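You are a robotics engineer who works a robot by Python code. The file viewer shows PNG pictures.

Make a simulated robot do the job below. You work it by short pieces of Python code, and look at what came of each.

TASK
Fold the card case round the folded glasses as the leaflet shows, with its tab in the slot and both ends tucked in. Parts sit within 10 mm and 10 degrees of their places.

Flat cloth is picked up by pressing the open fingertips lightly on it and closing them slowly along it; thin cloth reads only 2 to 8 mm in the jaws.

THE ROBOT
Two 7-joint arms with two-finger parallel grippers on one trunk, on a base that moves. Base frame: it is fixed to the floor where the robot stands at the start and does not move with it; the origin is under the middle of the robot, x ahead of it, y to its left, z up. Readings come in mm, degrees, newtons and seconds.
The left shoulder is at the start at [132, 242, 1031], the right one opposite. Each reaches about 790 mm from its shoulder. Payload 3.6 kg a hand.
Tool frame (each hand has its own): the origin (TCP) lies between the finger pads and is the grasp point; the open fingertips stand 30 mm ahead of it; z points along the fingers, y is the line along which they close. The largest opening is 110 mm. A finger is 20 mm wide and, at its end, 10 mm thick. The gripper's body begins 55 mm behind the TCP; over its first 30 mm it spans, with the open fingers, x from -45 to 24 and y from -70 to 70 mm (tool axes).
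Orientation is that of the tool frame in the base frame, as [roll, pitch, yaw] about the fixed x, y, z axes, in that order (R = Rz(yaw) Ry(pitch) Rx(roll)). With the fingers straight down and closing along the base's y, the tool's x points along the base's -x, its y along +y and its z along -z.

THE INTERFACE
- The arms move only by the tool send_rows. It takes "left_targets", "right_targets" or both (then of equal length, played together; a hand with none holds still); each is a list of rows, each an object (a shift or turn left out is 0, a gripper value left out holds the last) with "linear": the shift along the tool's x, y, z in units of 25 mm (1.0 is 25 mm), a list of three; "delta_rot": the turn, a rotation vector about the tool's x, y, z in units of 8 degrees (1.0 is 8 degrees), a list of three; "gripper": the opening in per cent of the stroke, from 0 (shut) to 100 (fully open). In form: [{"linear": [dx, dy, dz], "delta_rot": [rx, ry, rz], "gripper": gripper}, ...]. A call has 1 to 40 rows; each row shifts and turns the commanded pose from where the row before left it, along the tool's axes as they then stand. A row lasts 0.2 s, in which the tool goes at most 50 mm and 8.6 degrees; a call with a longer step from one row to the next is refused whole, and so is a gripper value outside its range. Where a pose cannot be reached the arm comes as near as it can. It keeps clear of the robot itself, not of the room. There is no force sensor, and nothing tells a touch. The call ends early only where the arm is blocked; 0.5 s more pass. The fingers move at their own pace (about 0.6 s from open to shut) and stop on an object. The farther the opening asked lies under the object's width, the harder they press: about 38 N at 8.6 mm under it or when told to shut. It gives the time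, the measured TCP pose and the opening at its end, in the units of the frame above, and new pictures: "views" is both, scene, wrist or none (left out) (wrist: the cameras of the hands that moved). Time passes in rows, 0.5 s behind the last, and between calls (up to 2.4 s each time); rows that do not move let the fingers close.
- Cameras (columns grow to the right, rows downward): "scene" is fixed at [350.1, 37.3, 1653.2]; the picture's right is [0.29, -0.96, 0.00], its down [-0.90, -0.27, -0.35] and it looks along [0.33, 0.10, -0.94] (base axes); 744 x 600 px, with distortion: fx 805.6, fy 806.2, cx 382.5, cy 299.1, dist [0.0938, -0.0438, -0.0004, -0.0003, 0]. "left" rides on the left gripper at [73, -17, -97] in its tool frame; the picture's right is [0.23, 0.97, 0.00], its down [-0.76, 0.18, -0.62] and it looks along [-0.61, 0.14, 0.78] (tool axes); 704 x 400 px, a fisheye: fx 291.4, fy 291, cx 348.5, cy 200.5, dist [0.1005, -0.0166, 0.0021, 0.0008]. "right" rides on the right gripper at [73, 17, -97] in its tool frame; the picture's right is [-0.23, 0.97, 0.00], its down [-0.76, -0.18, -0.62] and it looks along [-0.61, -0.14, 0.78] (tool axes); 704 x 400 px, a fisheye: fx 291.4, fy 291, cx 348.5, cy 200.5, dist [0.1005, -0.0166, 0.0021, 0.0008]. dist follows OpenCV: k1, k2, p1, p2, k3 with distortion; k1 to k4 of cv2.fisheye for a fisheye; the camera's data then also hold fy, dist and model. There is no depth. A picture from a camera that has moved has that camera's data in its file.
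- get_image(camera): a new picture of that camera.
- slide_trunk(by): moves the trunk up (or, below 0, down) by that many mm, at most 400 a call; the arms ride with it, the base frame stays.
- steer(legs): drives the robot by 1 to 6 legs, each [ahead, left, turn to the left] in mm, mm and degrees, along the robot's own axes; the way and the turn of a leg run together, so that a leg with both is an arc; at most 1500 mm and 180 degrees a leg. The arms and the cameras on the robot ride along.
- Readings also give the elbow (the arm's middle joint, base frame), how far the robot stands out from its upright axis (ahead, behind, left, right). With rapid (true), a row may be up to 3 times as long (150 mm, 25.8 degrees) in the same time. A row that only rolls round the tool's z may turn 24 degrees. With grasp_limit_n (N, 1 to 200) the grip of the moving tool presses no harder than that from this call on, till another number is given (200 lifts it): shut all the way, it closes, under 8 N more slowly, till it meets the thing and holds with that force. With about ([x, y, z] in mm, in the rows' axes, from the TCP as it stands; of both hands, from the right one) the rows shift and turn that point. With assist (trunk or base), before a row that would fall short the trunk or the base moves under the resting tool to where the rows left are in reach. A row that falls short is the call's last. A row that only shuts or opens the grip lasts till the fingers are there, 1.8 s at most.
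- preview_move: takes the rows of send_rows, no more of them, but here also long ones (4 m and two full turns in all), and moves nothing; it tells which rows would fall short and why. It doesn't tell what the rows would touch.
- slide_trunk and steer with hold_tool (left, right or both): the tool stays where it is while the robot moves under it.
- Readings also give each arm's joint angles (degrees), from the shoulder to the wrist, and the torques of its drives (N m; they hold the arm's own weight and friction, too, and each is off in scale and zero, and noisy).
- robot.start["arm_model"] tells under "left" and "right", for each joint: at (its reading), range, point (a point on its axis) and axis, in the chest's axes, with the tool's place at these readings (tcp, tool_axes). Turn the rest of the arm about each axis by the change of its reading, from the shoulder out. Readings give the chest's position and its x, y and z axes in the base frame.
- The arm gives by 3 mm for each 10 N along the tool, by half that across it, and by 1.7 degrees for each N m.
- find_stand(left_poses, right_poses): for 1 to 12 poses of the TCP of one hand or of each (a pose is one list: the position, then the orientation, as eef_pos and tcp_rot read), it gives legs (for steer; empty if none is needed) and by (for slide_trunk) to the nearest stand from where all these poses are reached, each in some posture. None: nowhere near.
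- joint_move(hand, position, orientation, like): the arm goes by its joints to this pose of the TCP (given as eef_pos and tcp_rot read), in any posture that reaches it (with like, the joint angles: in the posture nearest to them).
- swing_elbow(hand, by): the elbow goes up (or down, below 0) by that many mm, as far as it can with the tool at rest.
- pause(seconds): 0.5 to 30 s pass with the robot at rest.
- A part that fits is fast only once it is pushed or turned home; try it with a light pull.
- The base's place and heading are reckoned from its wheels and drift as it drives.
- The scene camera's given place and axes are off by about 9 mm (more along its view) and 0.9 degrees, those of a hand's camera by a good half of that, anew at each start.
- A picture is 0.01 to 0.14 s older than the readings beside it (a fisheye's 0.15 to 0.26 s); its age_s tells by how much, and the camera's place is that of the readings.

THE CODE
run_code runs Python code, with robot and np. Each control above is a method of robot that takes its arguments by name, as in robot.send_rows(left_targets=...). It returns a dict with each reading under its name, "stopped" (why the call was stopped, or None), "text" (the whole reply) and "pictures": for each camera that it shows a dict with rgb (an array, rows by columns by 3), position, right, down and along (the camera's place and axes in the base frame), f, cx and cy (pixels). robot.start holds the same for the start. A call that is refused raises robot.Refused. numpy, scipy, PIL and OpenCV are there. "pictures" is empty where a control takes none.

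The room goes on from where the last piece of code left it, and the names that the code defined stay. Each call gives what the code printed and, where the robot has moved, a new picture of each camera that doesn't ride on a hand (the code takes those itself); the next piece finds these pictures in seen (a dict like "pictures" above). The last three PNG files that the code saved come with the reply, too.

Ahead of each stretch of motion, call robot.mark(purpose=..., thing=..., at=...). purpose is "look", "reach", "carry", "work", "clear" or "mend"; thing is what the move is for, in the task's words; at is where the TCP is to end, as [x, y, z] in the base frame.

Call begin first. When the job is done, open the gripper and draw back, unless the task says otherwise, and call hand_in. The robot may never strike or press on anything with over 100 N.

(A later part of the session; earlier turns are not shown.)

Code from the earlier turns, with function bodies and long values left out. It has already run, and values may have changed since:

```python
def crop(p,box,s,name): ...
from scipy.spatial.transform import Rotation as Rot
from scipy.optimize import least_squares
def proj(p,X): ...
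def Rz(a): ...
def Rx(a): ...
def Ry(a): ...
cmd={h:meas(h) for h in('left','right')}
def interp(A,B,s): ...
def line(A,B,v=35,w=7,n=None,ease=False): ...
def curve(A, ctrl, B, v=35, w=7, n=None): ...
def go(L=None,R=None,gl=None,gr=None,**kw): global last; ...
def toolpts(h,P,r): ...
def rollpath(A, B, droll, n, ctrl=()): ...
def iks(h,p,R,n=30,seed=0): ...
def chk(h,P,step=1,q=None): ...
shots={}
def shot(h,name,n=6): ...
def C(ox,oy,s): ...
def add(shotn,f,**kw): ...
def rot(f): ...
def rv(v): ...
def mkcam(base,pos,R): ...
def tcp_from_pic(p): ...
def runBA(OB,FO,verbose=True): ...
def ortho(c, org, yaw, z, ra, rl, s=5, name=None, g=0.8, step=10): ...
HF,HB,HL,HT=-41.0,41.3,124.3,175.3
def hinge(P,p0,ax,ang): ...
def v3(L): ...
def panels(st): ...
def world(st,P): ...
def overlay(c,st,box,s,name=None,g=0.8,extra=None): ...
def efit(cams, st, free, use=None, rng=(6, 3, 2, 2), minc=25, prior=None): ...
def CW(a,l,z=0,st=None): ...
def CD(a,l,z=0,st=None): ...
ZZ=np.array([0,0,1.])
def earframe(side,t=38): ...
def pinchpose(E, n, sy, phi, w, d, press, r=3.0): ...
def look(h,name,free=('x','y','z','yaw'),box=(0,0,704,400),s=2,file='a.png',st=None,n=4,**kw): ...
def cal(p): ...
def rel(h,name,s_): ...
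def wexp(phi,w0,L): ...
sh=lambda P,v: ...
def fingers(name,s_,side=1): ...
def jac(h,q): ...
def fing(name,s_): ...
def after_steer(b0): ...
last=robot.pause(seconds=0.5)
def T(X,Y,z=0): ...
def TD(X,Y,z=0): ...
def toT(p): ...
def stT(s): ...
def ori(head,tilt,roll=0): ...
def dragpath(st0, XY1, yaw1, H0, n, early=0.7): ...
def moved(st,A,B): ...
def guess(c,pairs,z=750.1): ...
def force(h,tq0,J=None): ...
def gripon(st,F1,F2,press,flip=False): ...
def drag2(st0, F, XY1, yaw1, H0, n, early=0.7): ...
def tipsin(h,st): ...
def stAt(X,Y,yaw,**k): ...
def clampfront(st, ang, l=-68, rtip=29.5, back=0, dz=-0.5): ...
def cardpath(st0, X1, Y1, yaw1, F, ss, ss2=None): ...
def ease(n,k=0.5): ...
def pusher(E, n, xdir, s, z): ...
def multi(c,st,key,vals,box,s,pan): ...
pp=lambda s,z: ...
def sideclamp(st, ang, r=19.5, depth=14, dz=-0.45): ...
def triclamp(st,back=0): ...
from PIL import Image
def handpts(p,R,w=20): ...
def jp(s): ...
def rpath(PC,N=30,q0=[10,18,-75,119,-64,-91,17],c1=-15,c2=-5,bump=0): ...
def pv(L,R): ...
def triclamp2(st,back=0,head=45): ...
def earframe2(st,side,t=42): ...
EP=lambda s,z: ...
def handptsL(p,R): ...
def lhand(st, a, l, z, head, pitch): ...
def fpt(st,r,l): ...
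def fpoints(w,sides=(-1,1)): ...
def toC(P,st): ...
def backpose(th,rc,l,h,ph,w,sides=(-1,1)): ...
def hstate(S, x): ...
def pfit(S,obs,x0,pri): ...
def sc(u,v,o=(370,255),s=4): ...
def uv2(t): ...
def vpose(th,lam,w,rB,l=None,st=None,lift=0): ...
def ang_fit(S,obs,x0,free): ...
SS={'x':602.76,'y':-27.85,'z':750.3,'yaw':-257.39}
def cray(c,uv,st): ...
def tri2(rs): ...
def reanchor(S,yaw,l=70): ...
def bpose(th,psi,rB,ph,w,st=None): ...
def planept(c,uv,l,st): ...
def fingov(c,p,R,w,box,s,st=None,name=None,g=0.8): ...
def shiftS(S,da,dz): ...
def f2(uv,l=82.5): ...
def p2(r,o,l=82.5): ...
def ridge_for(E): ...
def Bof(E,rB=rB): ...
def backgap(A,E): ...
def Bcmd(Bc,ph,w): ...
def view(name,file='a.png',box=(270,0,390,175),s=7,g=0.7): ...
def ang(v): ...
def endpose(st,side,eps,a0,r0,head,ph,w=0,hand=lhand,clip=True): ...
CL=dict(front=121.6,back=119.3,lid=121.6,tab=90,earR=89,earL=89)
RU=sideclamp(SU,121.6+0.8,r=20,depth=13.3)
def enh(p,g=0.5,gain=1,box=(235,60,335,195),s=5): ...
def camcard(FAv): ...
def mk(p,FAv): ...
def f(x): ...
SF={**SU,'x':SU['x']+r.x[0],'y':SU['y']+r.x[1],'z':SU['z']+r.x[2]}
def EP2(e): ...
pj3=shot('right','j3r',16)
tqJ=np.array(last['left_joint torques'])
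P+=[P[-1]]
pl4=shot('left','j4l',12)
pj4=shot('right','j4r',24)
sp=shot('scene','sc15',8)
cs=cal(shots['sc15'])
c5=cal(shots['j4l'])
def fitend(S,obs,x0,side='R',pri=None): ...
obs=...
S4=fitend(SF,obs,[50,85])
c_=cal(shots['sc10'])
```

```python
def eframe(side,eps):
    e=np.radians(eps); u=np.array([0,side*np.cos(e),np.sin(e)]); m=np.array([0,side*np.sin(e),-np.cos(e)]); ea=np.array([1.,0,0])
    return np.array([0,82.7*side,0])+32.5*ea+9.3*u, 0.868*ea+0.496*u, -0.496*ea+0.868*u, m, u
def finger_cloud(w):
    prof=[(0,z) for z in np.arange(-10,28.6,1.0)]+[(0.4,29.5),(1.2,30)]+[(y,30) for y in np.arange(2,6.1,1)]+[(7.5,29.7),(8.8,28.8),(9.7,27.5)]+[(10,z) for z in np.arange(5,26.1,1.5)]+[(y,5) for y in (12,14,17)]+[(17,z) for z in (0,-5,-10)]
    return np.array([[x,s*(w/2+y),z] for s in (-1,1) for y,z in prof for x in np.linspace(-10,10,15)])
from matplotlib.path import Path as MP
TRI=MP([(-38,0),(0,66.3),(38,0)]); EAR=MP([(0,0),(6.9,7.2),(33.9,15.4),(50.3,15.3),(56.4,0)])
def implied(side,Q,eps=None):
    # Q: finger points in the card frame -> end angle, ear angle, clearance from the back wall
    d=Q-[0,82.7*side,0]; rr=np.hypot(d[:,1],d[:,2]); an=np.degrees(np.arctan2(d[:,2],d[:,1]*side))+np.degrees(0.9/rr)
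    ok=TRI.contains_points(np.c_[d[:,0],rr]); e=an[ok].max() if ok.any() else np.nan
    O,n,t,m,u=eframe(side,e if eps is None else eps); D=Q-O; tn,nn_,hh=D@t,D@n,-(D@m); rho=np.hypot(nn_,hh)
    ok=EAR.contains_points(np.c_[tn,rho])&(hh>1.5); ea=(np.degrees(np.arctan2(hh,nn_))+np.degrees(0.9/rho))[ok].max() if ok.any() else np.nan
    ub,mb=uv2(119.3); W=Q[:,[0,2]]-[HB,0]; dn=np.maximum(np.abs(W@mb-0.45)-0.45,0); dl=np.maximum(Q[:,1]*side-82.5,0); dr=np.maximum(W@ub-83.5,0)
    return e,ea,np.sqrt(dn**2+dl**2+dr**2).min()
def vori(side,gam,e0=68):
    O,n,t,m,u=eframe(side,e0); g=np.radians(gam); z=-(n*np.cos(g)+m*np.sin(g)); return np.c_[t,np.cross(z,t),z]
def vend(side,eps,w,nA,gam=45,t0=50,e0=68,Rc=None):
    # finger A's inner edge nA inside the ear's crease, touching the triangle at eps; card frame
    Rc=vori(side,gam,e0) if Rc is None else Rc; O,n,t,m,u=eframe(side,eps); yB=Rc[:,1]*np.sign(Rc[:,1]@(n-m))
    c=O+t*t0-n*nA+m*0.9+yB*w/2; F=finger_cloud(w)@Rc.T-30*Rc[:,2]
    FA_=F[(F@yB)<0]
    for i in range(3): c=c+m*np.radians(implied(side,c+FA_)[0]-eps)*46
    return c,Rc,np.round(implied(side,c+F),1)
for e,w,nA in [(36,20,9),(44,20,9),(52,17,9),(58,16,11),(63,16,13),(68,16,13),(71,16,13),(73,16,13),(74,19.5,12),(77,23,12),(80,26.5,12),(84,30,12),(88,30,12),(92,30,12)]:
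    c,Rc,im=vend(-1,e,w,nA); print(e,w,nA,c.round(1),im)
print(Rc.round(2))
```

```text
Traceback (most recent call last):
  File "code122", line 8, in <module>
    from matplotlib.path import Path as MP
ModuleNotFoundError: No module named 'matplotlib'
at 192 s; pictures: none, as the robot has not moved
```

```python
class MP:
    def __init__(s,P):
        s.P=np.array(P,float); Q=np.roll(s.P,-1,0); s.sg=np.sign((s.P[:,0]*Q[:,1]-s.P[:,1]*Q[:,0]).sum())
    def contains_points(s,X):
        ok=np.ones(len(X),bool)
        for a,b in zip(s.P,np.roll(s.P,-1,0)): ok&=s.sg*((b[0]-a[0])*(X[:,1]-a[1])-(b[1]-a[1])*(X[:,0]-a[0]))>=0
        return ok
TRI=MP([(-38,0),(0,66.3),(38,0)]); EAR=MP([(0,0),(6.9,7.2),(33.9,15.4),(50.3,15.3),(56.4,0)])
def implied(side,Q,eps=None):
    # Q: finger points in the card frame -> end angle, ear angle, clearance from the back wall
    d=Q-[0,82.7*side,0]; rr=np.hypot(d[:,1],d[:,2]); an=np.degrees(np.arctan2(d[:,2],d[:,1]*side))+np.degrees(0.9/rr)
    ok=TRI.contains_points(np.c_[d[:,0],rr]); e=an[ok].max() if ok.any() else np.nan
    O,n,t,m,u=eframe(side,e if eps is None else eps); D=Q-O; tn,nn_,hh=D@t,D@n,-(D@m); rho=np.hypot(nn_,hh)
    ok=EAR.contains_points(np.c_[tn,rho])&(hh>1.5); ea=(np.degrees(np.arctan2(hh,nn_))+np.degrees(0.9/rho))[ok].max() if ok.any() else np.nan
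    ub,mb=uv2(119.3); W=Q[:,[0,2]]-[HB,0]; dn=np.maximum(np.abs(W@mb-0.45)-0.45,0); dl=np.maximum(Q[:,1]*side-82.5,0); dr=np.maximum(W@ub-83.5,0)
    return e,ea,np.sqrt(dn**2+dl**2+dr**2).min()
def vori(side,gam,e0=68):
    O,n,t,m,u=eframe(side,e0); g=np.radians(gam); z=-(n*np.cos(g)+m*np.sin(g)); return np.c_[t,np.cross(z,t),z]
def vend(side,eps,w,nA,gam=45,t0=50,e0=68,Rc=None):
    # finger A's inner edge nA inside the ear's crease, touching the triangle at eps; card frame
    Rc=vori(side,gam,e0) if Rc is None else Rc; O,n,t,m,u=eframe(side,eps); yB=Rc[:,1]*np.sign(Rc[:,1]@(n-m))
    c=O+t*t0-n*nA+m*0.9+yB*w/2; F=finger_cloud(w)@Rc.T-30*Rc[:,2]
    FA_=F[(F@yB)<0]
    for i in range(3): c=c+m*np.radians(implied(side,c+FA_)[0]-eps)*46
    return c,Rc,np.round(implied(side,c+F),1)
for e,w,nA in [(36,20,9),(44,20,9),(52,17,9),(58,16,11),(63,16,13),(68,16,13),(71,16,13),(73,16,13),(74,19.5,12),(77,23,12),(80,26.5,12),(84,30,12),(88,30,12),(92,30,12)]:
    c,Rc,im=vend(-1,e,w,nA); print(e,w,nA,c.round(1),im)
print(Rc.round(2))
```

```text
36 20 9 [   6.  -119.4   30.2] [36.  89.7 24.7]
44 20 9 [   6.  -114.8   36.6] [44.  84.1 20.2]
52 17 9 [   5.1 -110.1   41.4] [52.  85.4 16.2]
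58 16 11 [   3.1 -104.9   44. ] [58.  95.7 11.3]
63 16 13 [   1.3 -100.2   45.6] [79.4 42.7  6.6]
68 16 13 [  1.3 -96.1  47.5] [84.4 38.6  2.6]
71 16 13 [  1.3 -94.2  48.2] [85.7 49.5  1.2]
73 16 13 [  1.3 -93.   48.7] [87.3 43.   0. ]
74 19.5 12 [  3.3 -91.6  50.4] [74.  80.   0.1]
77 23 12 [  4.3 -88.8  52. ] [77.  69.7  2.4]
80 26.5 12 [  5.4 -85.9  53.5] [80.   nan  5.1]
84 30 12 [  6.5 -82.4  55.1] [84.   nan  8.3]
88 30 12 [  6.5 -79.7  55.5] [88.   nan  8.5]
92 30 12 [  6.5 -77.1  55.7] [92.   nan  8.6]
[[-0.5   0.61 -0.61]
 [-0.33  0.52  0.79]
 [ 0.8   0.59 -0.06]]
at 192 s; pictures: none, as the robot has not moved
```

```python
def vend(side,eps,w,nA,gam=45,t0=53,e0=68,Rc=None):
    Rc=vori(side,gam,e0) if Rc is None else Rc; O,n,t,m,u=eframe(side,eps); yB=Rc[:,1]*np.sign(Rc[:,1]@(n-m))
    c=O+t*t0-n*nA+m*0.9+yB*w/2; F=finger_cloud(w)@Rc.T-30*Rc[:,2]
    FA_=F[(F@yB)<0]
    for i in range(4): c=c+m*np.radians(implied(side,c+FA_)[0]-eps)*46
    return c,Rc,np.round(implied(side,c+F,eps)[1:],1)
def Rcard(st): return Rz(st['yaw'])@Ry(st.get('pitch',0))@Rx(st.get('roll',0))
def vW(st,c,Rc): R=Rcard(st)@Rc; return world(st,np.array(c))-30*R[:,2],R
for e,w,nA in [(36,14,6),(44,14,7),(52,14,8),(58,14,10),(63,14,11),(66,14,11),(69,14,11),(72,14,11),(73,17.5,10.5),(76,21,11),(79,24.5,11),(83,28,11),(88,31.5,11),(92,31.5,11)]:
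    c,Rc,im=vend(-1,e,w,nA); print(e,w,nA,c.round(1),im)
hd=42; cen=np.array([-14,-80])+82.5*np.array([np.cos(np.radians(hd)),np.sin(np.radians(hd))])
SU2={**stAt(*cen,-270+hd),**CL}; SU2['z']=750.1+72
RU2=sideclamp(SU2,121.6+0.8,r=20,depth=13.3)
# where the case will really be: same offset from the hand as measured now
def carry(S,Ra,Rb):
    dR=Rb[1]@Ra[1].T; o=Rb[0]+dR@(np.array([S['x'],S['y'],S['z']])-Ra[0]); return {**S,'x':o[0],'y':o[1],'z':o[2],'yaw':S['yaw']+np.degrees(np.arctan2(dR[1,0],dR[0,0]))}
S5=carry(S4,RU,RU2)
c,Rc,im=vend(-1,44,14,6); O,n,t,m,u=eframe(-1,44)
V0=vW(S5,c,Rc); Vs=vW(S5,c+m*0+n*0,Rc)
print(toT(V0[0]),toT(cmd['left'][0]),np.degrees(Rot.from_matrix(cmd['left'][1].T@V0[1]).as_rotvec()))
N=12
PRm=line(RU,RU2,n=N,ease=True); Sm=[carry(S4,RU,q) for q in PRm]
# left hand path in the case's frame, bulging away from the triangle
p,R=cmd['left']; c0=Rcard(S4).T@(p+30*R[:,2]-[S4['x'],S4['y'],S4['z']]); R0c=Rcard(S4).T@R
PLm=[];WS=[]
for s,Sx in zip(ease(N),Sm):
    Ri=interp((c0,R0c),(c,Rc),s)[1]; w=14*min(1,s*1.3); ci=c0+(c-c0)*s
    F=finger_cloud(w)@Ri.T-30*Ri[:,2]; et=np.interp(s,[0,0.3,1],[50,44,44])
    if s<0.999:
        Q=ci+F; d=Q-[0,-82.7,0]; 
        for i in range(3):
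            Q=ci+F; ci=ci+m*np.radians(implied(-1,Q)[0]-et)*42
    PLm.append(vW(Sx,ci,Ri)); WS.append(w); print(ci.round(1),np.round(implied(-1,ci+F),1),toT(min(handptsL(*PLm[-1]),key=lambda q:q[2])).round())
print(pv(PLm+[vW(S5,*vend(-1,68,14,11)[:2]),vW(S5,*vend(-1,92,31,11)[:2])],PRm+[RU2]*2))
```

```text
36 14 6 [   5.3 -124.1   31.1] [88.6 31.1]
44 14 7 [   4.4 -118.6   37.7] [88.  25.6]
52 14 8 [   3.6 -112.2   43.3] [89.  19.1]
58 14 10 [   1.8 -106.7   46.2] [98.5 13.6]
63 14 11 [   1.  -102.3   48.2] [101.6   9.2]
66 14 11 [  1.  -99.7  49.5] [99.5  6.6]
69 14 11 [  1.  -97.3  50.5] [97.8  4.3]
72 14 11 [  1.  -95.3  51.3] [96.8  2.6]
73 17.5 10.5 [  2.5 -93.7  52.8] [79.4  2.2]
76 21 11 [  3.1 -90.7  54.2] [71.2  1.9]
79 24.5 11 [  4.2 -87.7  55.8] [43.2  4.6]
83 28 11 [  5.3 -83.9  57.4] [nan 7.5]
88 31.5 11 [  6.3 -79.4  59. ] [ nan 10.7]
92 31.5 11 [  6.3 -76.5  59.2] [ nan 10.8]
[134.06  87.57 118.81] [161.07  86.41 105.8 ] [-18.97  -0.47  56.17]
[  -4.1 -115.8   15.8] [49. nan 32.] [120. 177.  58.]
[  -3.4 -117.4   16. ] [47.6  nan 32.6] [124. 178.  53.]
[  -2.6 -119.3   16.2] [46.   nan 33.2] [130. 178.  47.]
[  -1.7 -121.4   16.5] [44.2  nan 33.7] [136. 179.  41.]
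[  -0.7 -122.9   17.8] [44.   nan 33.4] [143. 178.  36.]
[   0.4 -124.2   19.3] [44.   nan 33.1] [150. 176.  32.]
[   1.4 -125.3   21. ] [44. nan 33.] [158. 174.  31.]
[   2.4 -126.8   22.1] [44.2  nan 33.7] [165. 172.  30.]
[   3.3 -127.3   24.1] [44.3  nan 33.7] [171. 170.  31.]
[   4.1 -126.9   26.8] [44.4 52.8 33.4] [176. 167.  34.]
[   4.8 -118.    37.8] [44.  88.8 24.5] [173. 158.  45.]
[   5.3 -119.    38. ] [44.  82.  25.9] [177. 157.  47.]
every row is in reach
at 192 s; pictures: scene
```

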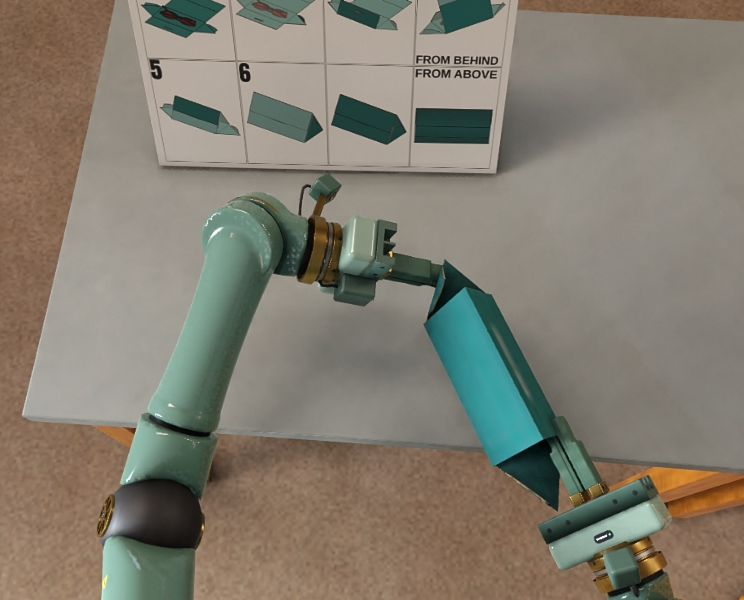

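```python
c,Rc,im=vend(-1,26,14,3); print(c,im)
N=13
PRm=line(RU,RU2,n=N,ease=True); Sm=[carry(S4,RU,q) for q in PRm]
Pc=curve((c0,R0c),[c0+[8,-20,-10],c-Rc[:,2]*20],(c,Rc),n=N)
PLm=[];WS=[]
for (ci,Ri),Sx,s in zip(Pc,Sm,ease(N)):
    w=0 if s<0.3 else 14; F=finger_cloud(w)@Ri.T-30*Ri[:,2]; Q=ci+F
    O,n,t,m,u=eframe(-1,31); D=Q-O; Q2=Q[(D@m>-1)|(D@n<-1)]
    PLm.append(vW(Sx,ci,Ri)); WS.append(w); print(ci.round(1),np.round(implied(-1,Q2)[0],1),np.round(implied(-1,Q,31)[1],1),toT(min(handptsL(*PLm[-1]),key=lambda q:q[2])).round())
print(pv(PLm,PRm))
```

```text
[   7.9  -130.14   22.11] [79.3 37.3]
[  -3.9 -115.1   16.1] 49.6 177.2 [119. 177.  59.]
[  -2.9 -117.2   15.3] 45.7 173.1 [123. 178.  53.]
[  -1.6 -119.8   14.5] 41.2 177.3 [129. 180.  47.]
[   0.  -122.8   13.9] 36.6 176.1 [135. 181.  40.]
[   2.  -126.    13.6] 41.7 175.2 [142. 183.  34.]
[   4.3 -129.3   13.9] 36.6 164.8 [149. 184.  29.]
[   6.7 -132.4   14.7] 32.3 110.2 [157. 185.  26.]
[   9.2 -135.2   16.2] 15.0 30.1 [164. 185.  25.]
[  11.5 -137.1   18.5] nan 21.1 [169. 185.  26.]
[  12.  -136.1   21.3] nan 29.5 [174. 181.  28.]
[  10.5 -133.6   22.1] 22.8 42.8 [178. 176.  29.]
[   9.1 -131.6   22.2] 24.9 57.8 [181. 171.  30.]
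[   7.9 -130.1   22.1] 26.0 70.1 [183. 167.  31.]
every row is in reach
at 192 s; pictures: scene
```

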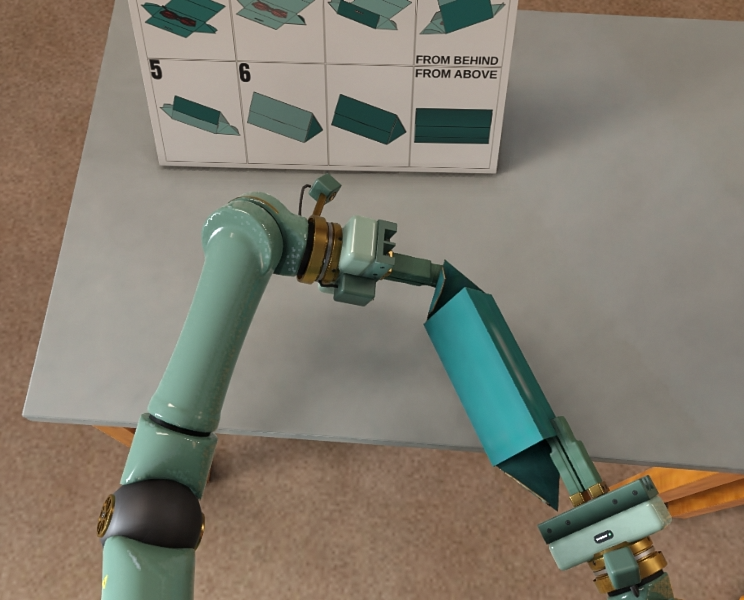

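```python
WS=[0]*7+[14]*(N-7+2)
robot.mark(purpose='mend',thing='far end of the card case',at=[float(v) for v in PLm[-1][0]])
go(PLm+[PLm[-1]]*2,PRm+[RU2]*2,gl=WS,gr=0,grasp_limit_n=38)
def look3(name,S,boxS,boxL,h='left'):
    global cs,c5
    pl=shot(h,name+'h',10); sp=shot('scene',name+'s',8); cs=cal(sp); c5=cal(pl)
    Image.fromarray(np.hstack([enh(sp,0.8,1,boxS,8),overlay(cs,S,boxS,8)])).save('c.png')
    a,R=tcp_from_pic(pl)
    Image.fromarray(np.hstack([enh(pl,0.8,1,boxL,4),fingov(c5,a,R,pl['w'],boxL,4,st=S)])).save('a.png')
uv=proj(cs,CW(0,-100,30,S5)[None])[0]; print(uv)
bS=(int(uv[0])-42,int(uv[1])-45,int(uv[0])+48,int(uv[1])+45)
look3('k1',{**S5,'endR':31,'earR':83},bS,(260,50,450,250))
pj5=shot('right','k1r',16); Image.fromarray(np.hstack([enh(pj4,0.55,4),enh(pj5,0.55,4)])).save('b.png')
```

```text
left at [651.7  91.4 851.6] err [-0.5 -0.2 -1.6] [-0.2 -0.   0. ] w 13.8 q [62.5, 0.7, 6.5, 59.1, 135.0, -133.7, -172.7] tq [16.06, -0.32, -0.55, 5.42, 0.9, 0.78, 0.08]
right at [ 558.2 -145.4  838.6] err [2.4 1.2 0.1] [ 0.   0.4 -0.4] w 0.9 q [25.6, 55.2, -44.2, 135.6, 139.4, 22.1, 39.1] tq [7.27, 3.72, 2.61, 4.52, -0.2, -0.26, -0.15]
t 195.3 chest [172.3, -112.6, 1037.9]
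[466.04 312.75]
at 195 s; pictures: scene, c.png, a.png, b.png
```

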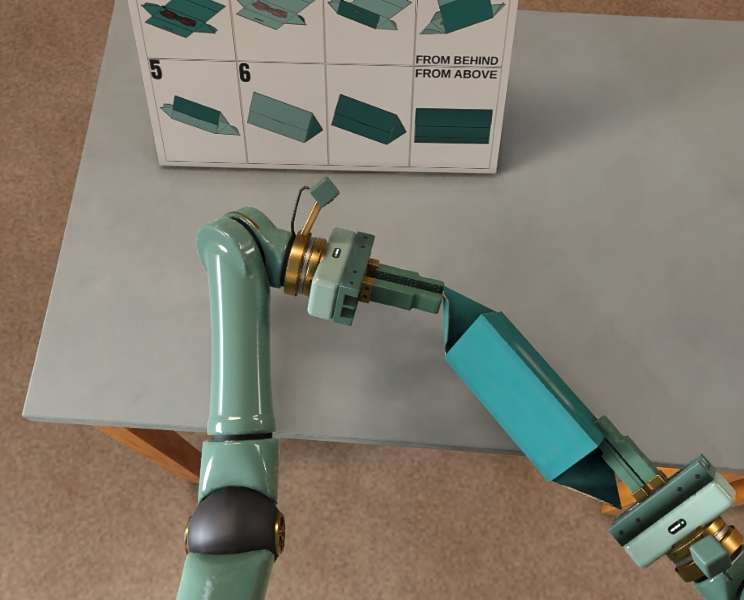

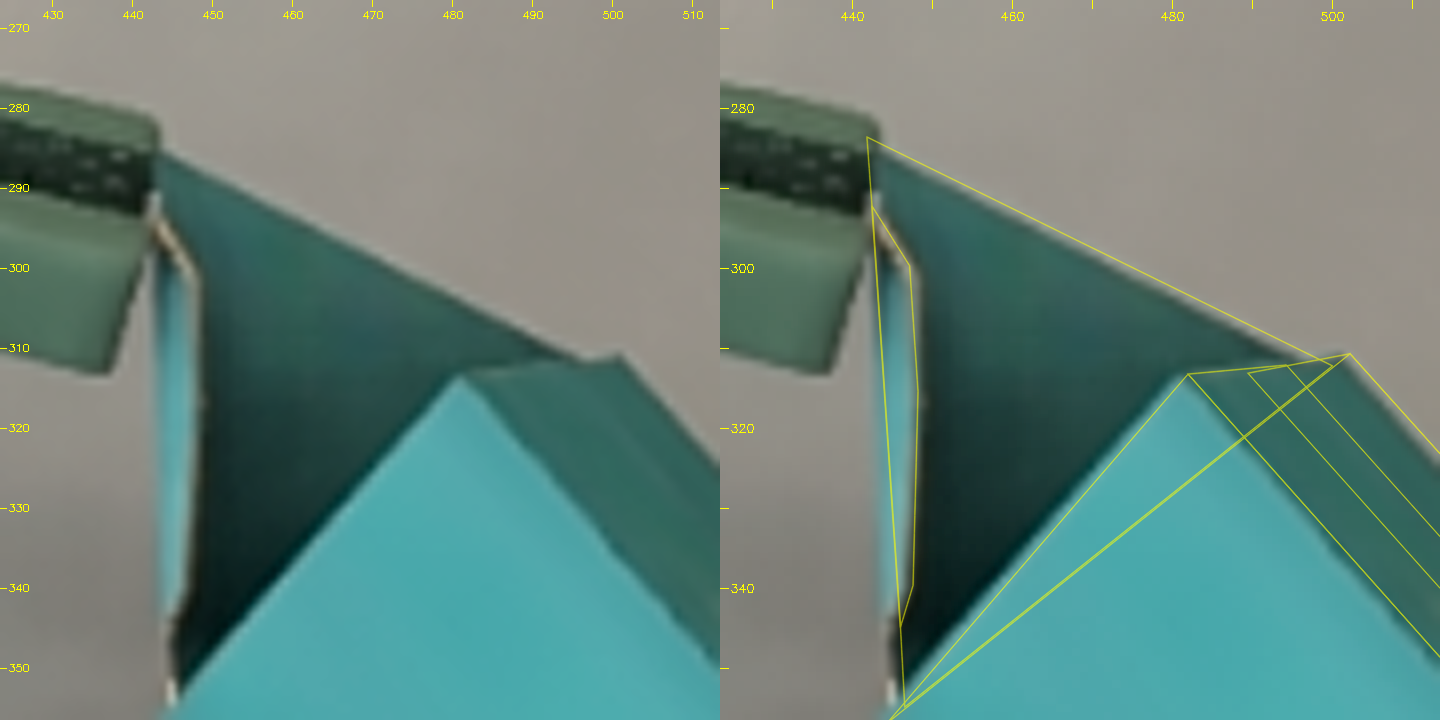

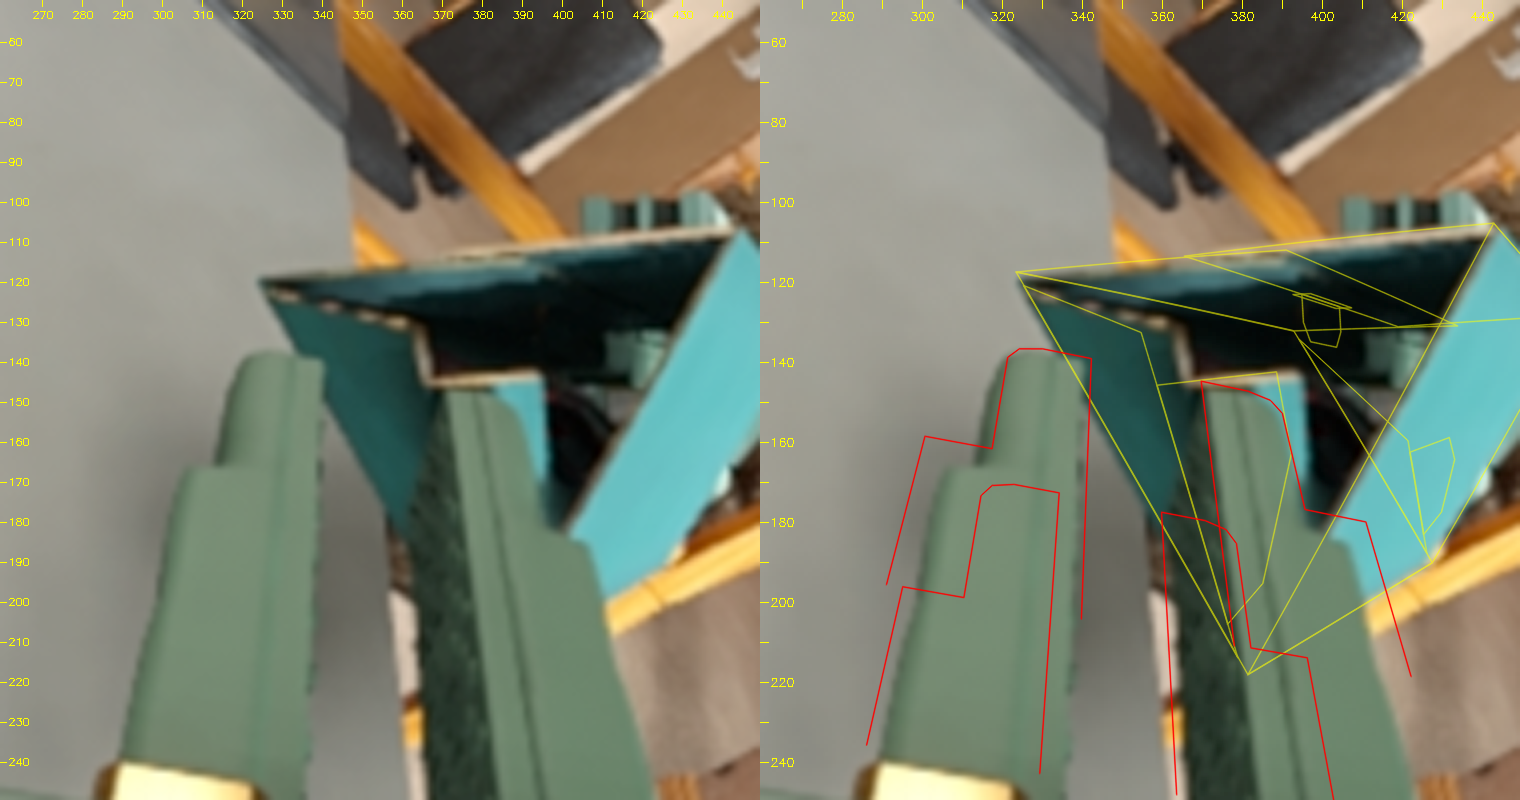

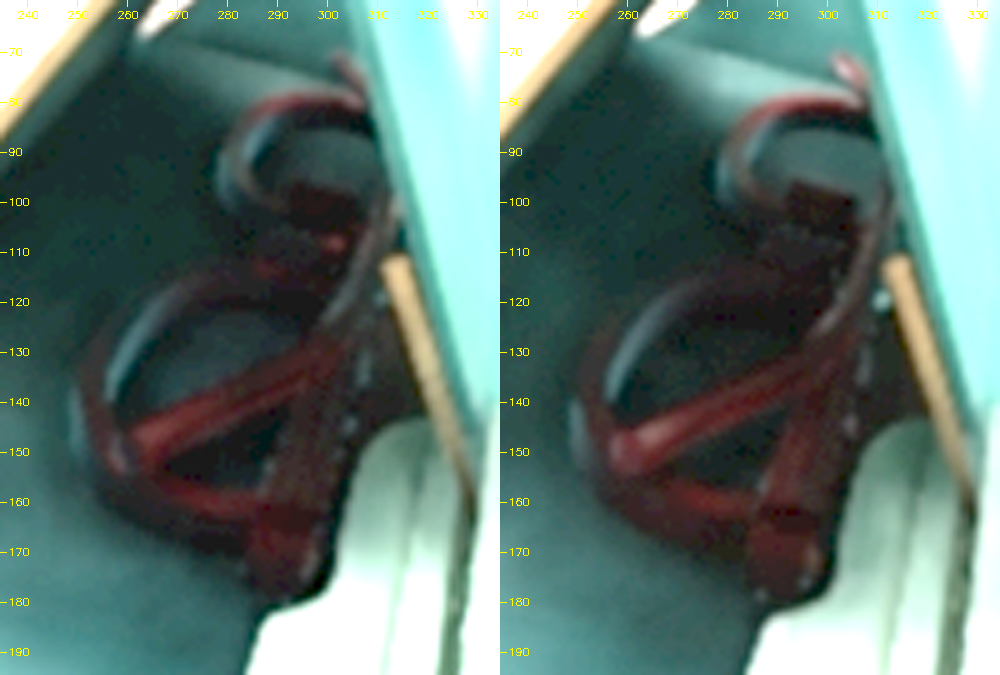

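```python
obs=[(cs,'endR',1,(442.8,284.7),.7),(cs,'earR',0,(442.8,293.5),1),(cs,'earR',1,(448,301),1),(cs,'earR',4,(444.8,344),.7),(cs,'back',2,(481,313),1),(cs,'front',3,(501,310.7),1),
     (c5,'endR',1,(362,131),.6),(c5,'earR',0,(365.5,145),.6),(c5,'earR',1,(394.5,143),.6),(c5,'back',2,(444.5,106.5),.6),(c5,'front',3,(324,119),.6)]
def fitend(S,obs,x0,side='R',hc=None):
    keys=['x','y','z','yaw','pitch','roll','end'+side,'ear'+side]
    def mk_(x): return {**S,**{k:S.get(k,0)+v for k,v in zip(keys[:6],x[:6])},keys[6]:x[6],keys[7]:x[7]}
    def f(x):
        s=mk_(x); pn=panels(s)
        r=[(proj(c,world(s,pn[k][i:i+1]))[0]+(0 if 'fisheye'==c['model'] else x[8:10])-u)*w for c,k,i,u,w in obs]
        return np.r_[np.concatenate(r),np.array(x[:6])*[.15,.15,.15,.5,.8,.5],x[8:]*0.3]
    r=least_squares(f,np.r_[np.zeros(6),x0,0,0]); print(r.x.round(1)); print(r.fun.round(1)); return mk_(r.x)
S6=fitend(S5,obs,[35,83])
def tipC(name,S):
    a,R=tcp_from_pic(shots[name]); return Rcard(S).T@(a+30*R[:,2]-[S['x'],S['y'],S['z']]),Rcard(S).T@R
cc,RR=tipC('k1h',S6); print(cc,c,implied(-1,cc+finger_cloud(14)@RR.T-30*RR[:,2],S6['endR']))
S6c=rel('left','k1h',S6); print({k:round(S6c[k]-S5[k],1) for k in ('x','y','z','yaw')})
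plan=[(36,14,5),(43,14,6.5),(50,14,8),(56,14,10),(60,14,11.5),(62,14,12)]
PV=[vW(S6c,*vend(-1,e,w,nA)[:2]) for e,w,nA in plan]
print(pv(PV+[vW(S6c,*vend(-1,e,w,nA)[:2]) for e,w,nA in [(68,14,14),(72,14,14),(80,24,12),(92,31,11)]],None))
```

```text
[-0.7  1.5  0.4  0.  -0.1  0.2 34.4 82.6  0.6  0. ]
[-0.3 -0.4  0.  -0.7 -0.2 -0.1  0.3  0.8 -0.1  0.2  0.3  0.2  0.4  0.2 -0.1  0.  -0.  -0.3 -0.3  0.1 -0.1 -0.  -0.1  0.2  0.1  0.  -0.1  0.1  0.2  0. ]
[   5.89 -129.48   22.22] [   7.9  -130.14   22.11] (np.float64(26.399783529784642), np.float64(89.22551186635995), np.float64(36.84458549694587))
{'x': np.float64(-1.2), 'y': np.float64(1.6), 'z': np.float64(0.3), 'yaw': np.float64(0.0)}
every row is in reach
at 195 s; pictures: scene
```

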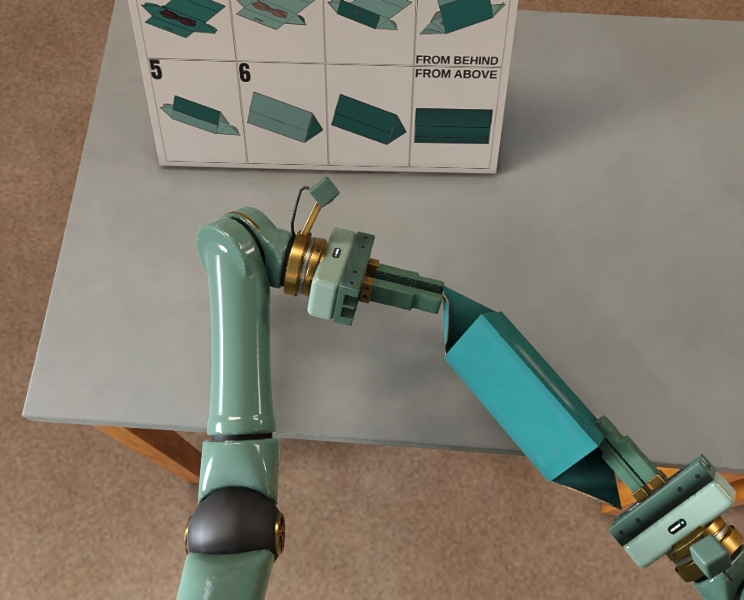

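```python
robot.mark(purpose='work',thing='far end of the card case',at=[float(v) for v in vW(S6c,*vend(-1,90,31,11)[:2])[0]])
go(PV+[PV[-1]],None,gl=14)
look3('k2',{**S6,'endR':62,'earR':100},bS,(260,50,450,250))
```

```text
left at [639.9  66.2 877.1] err [-1.9  0.2 -0.9] [-0.1 -0.1  0.2] w 13.9 q [59.7, -2.0, 5.7, 69.0, 133.6, -131.6, -166.7] tq [16.1, -1.15, -0.44, 5.34, 0.97, 0.84, -0.01]
t 197.0 chest [170.7, -113.0, 1037.5]
at 197 s; pictures: scene, c.png, a.png
```

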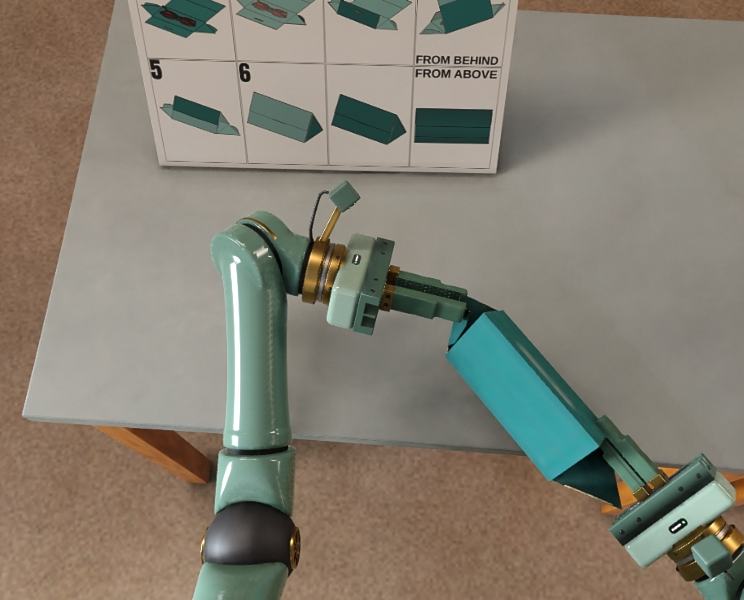

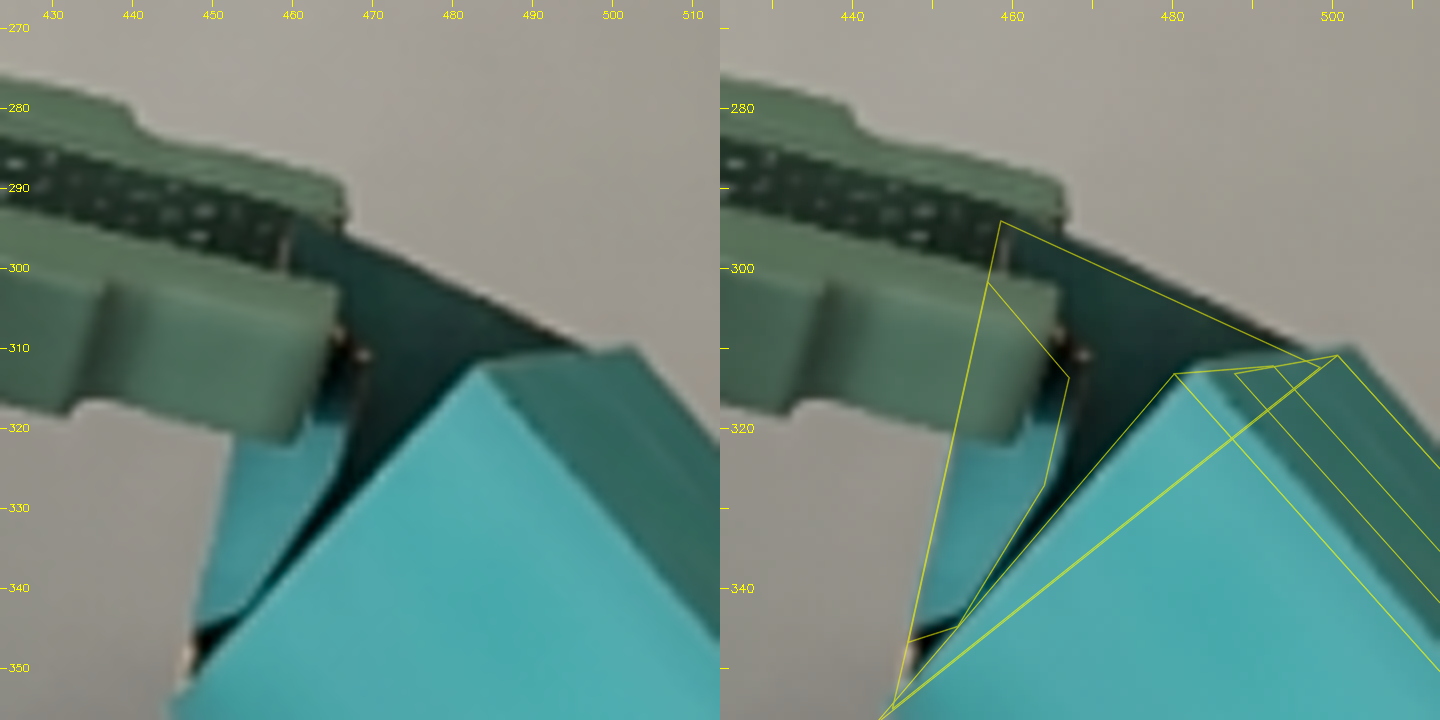

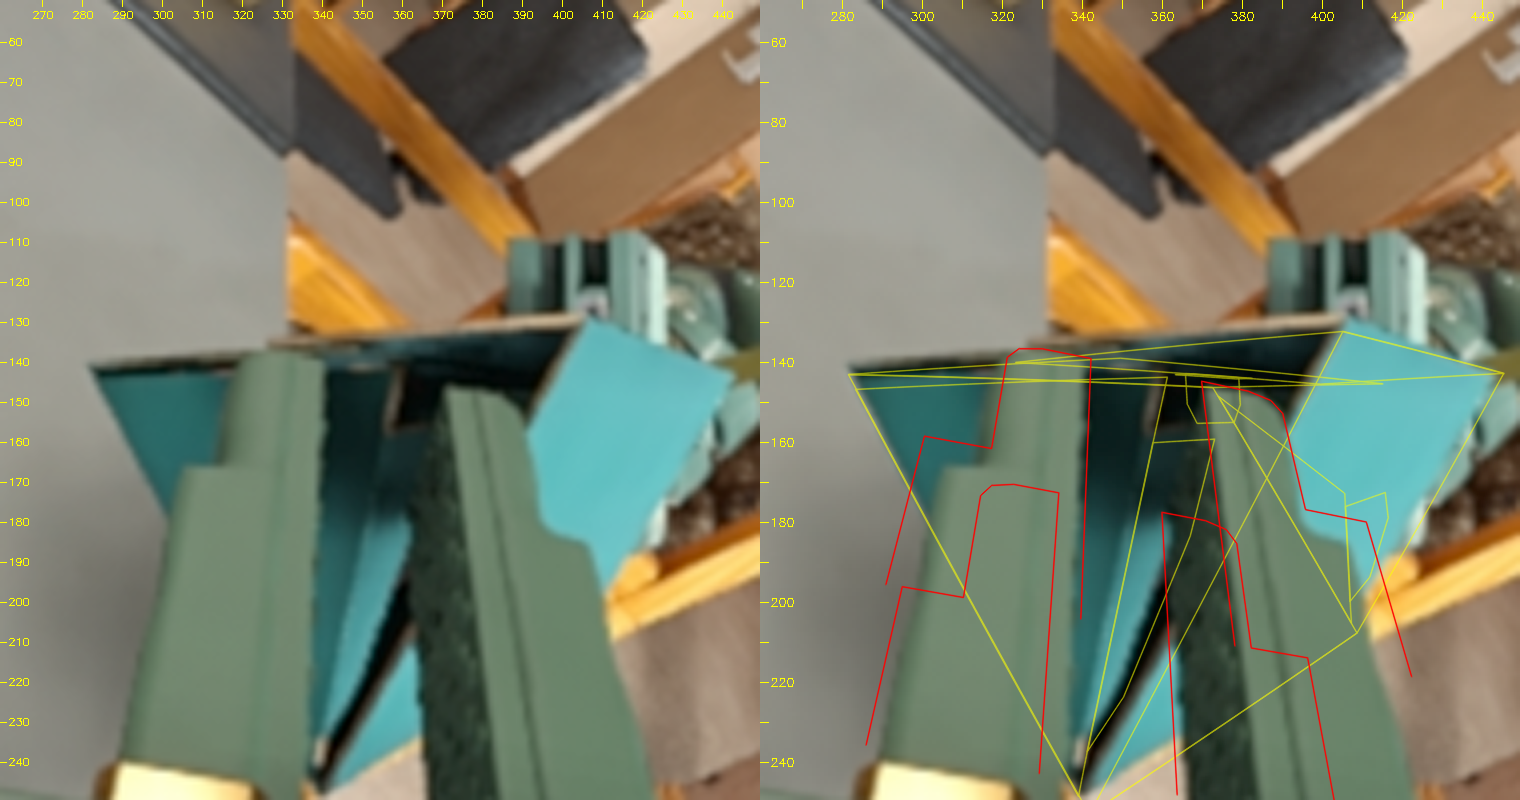

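```python
obs=[(cs,'endR',1,(459.8,293),.7),(cs,'earR',1,(468.8,311),1),(cs,'earR',2,(465.5,326),.4),(cs,'earR',3,(453.5,342.5),.6),(cs,'earR',4,(447.7,345),.7),(cs,'back',2,(483.5,311.7),1),(cs,'front',3,(502.5,309.5),1),
     (c5,'earR',0,(357,157.5),.6),(c5,'back',2,(406,128),.6),(c5,'front',3,(282,141),.6),(c5,'back',3,(339,247),.6)]
S7=fitend(S6,obs,[60,100])
cc,RR=tipC('k2h',S7); F=finger_cloud(14)@RR.T-30*RR[:,2]; print(cc,vend(-1,62,14,12)[0],implied(-1,cc+F,S7['endR']),implied(-1,cc+F[:len(F)//2])[0])
for e,nA in [(60,12),(64,12),(67,12.5),(70,12.5),(72,12.5)]: print(e,vend(-1,e,14,nA)[0].round(1),vend(-1,e,14,nA)[2])
```

```text
[  1.   -2.3  -0.8  -0.1   0.1  -0.8  60.6 101.4  -0.8  -1.3]
[ 0.1 -0.7 -0.1  0.5  0.1 -0.4  0.8  0.2  0.6 -0.1 -0.8  0.6 -0.1 -0.4 -0.4 -0.9 -0.7  0.6 -0.1 -0.7  1.4  1.2  0.1 -0.3 -0.1 -0.1  0.1 -0.4 -0.2 -0.4]
[   2.79 -104.68   45.15] [   0.09 -102.78   47.39] (np.float64(71.13516433238514), np.float64(99.07551859599725), np.float64(11.527055902836466)) 59.4908240706544
60 [   0.1 -104.4   46.5] [110.   11.3]
64 [   0.1 -101.1   48.3] [106.9   8. ]
67 [ -0.3 -98.5  49.2] [107.6   5.4]
70 [ -0.3 -96.4  50.1] [106.7   3.2]
72 [ -0.3 -95.   50.6] [106.5   1.9]
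at 197 s; pictures: none, as the robot has not moved
```

```python
base=cmd['left']; c60=vend(-1,60.5,14,12)[0]
def VP(e,w,nA): return sh(base,Rcard(S7)@(vend(-1,e,w,nA)[0]-c60))
PV=[VP(64,14,12.5),VP(67.5,14,13),VP(71,14,13)]
robot.mark(purpose='work',thing='far end of the card case',at=[float(v) for v in VP(90,31,12)[0]])
go(PV+[PV[-1]],None,gl=14)
look3('k3',{**S7,'endR':71,'earR':100},bS,(260,50,450,250))
```

```text
left at [635.4  59.1 879.1] err [-2.3  0.6 -2.1] [-0.1 -0.1  0.2] w 14.5 q [58.7, -2.6, 5.3, 71.5, 133.1, -130.8, -165.7] tq [15.53, -2.12, -0.47, 5.57, 0.99, 0.94, 0.06]
t 197.8 chest [170.6, -113.0, 1037.5]
at 198 s; pictures: scene, c.png, a.png
```

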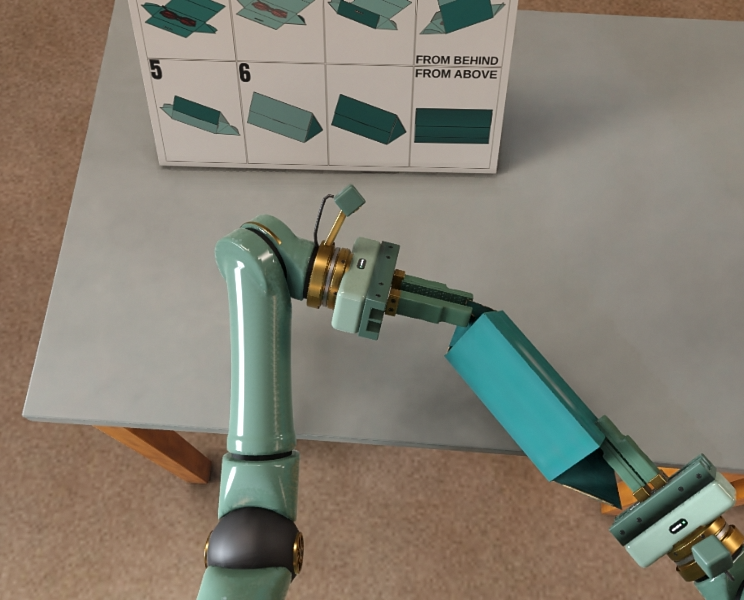

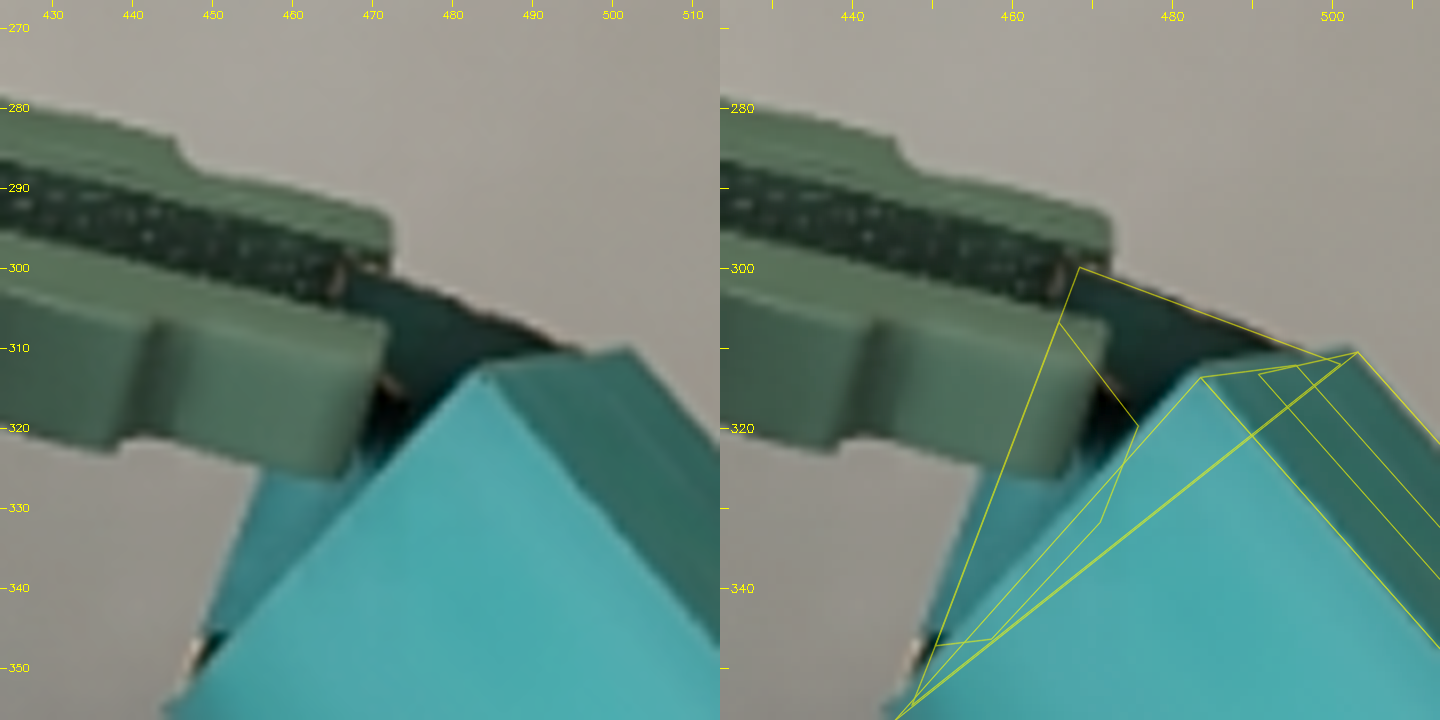

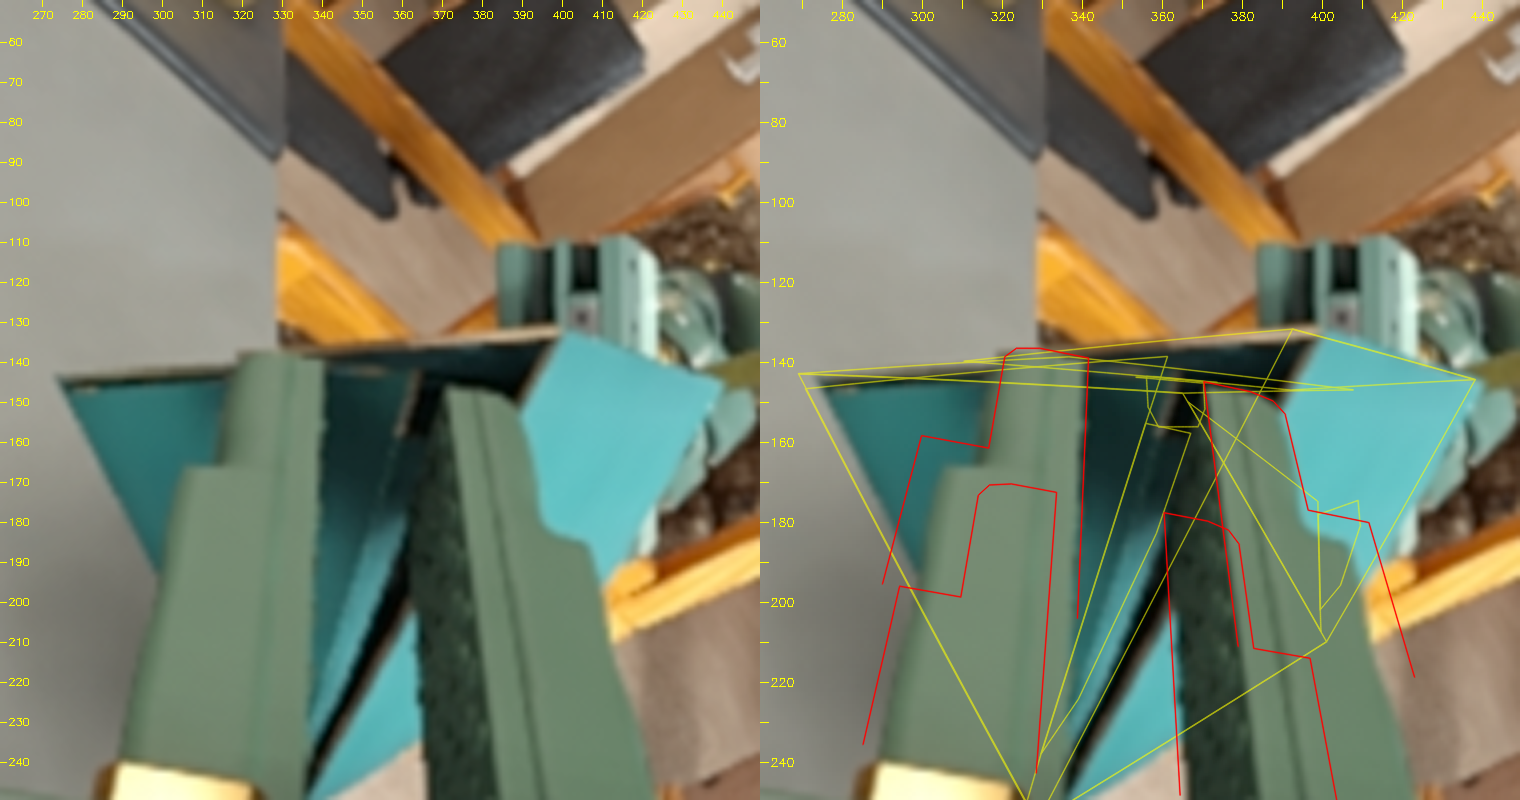

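```python
plan=[(73.5,14,13),(76.5,17.5,12.3),(79.5,21,12),(82.5,24.5,12)]
PV=[VP(*q) for q in plan]; ws=[q[1] for q in plan]
go(PV+[PV[-1]],None,gl=ws+[ws[-1]])
look3('k4',{**S7,'endR':81,'earR':88},bS,(240,50,430,250))
```

```text
left at [626.   54.6 885.3] err [-2.3  2.6 -1.3] [ 0.1 -0.1  0.5] w 23.7 q [56.8, -2.6, 4.6, 75.9, 133.2, -129.9, -163.6] tq [13.4, -4.35, -3.29, 5.63, 1.14, 0.52, 0.09]
t 199.0 chest [170.7, -113.0, 1037.5]
at 199 s; pictures: scene, c.png, a.png
```

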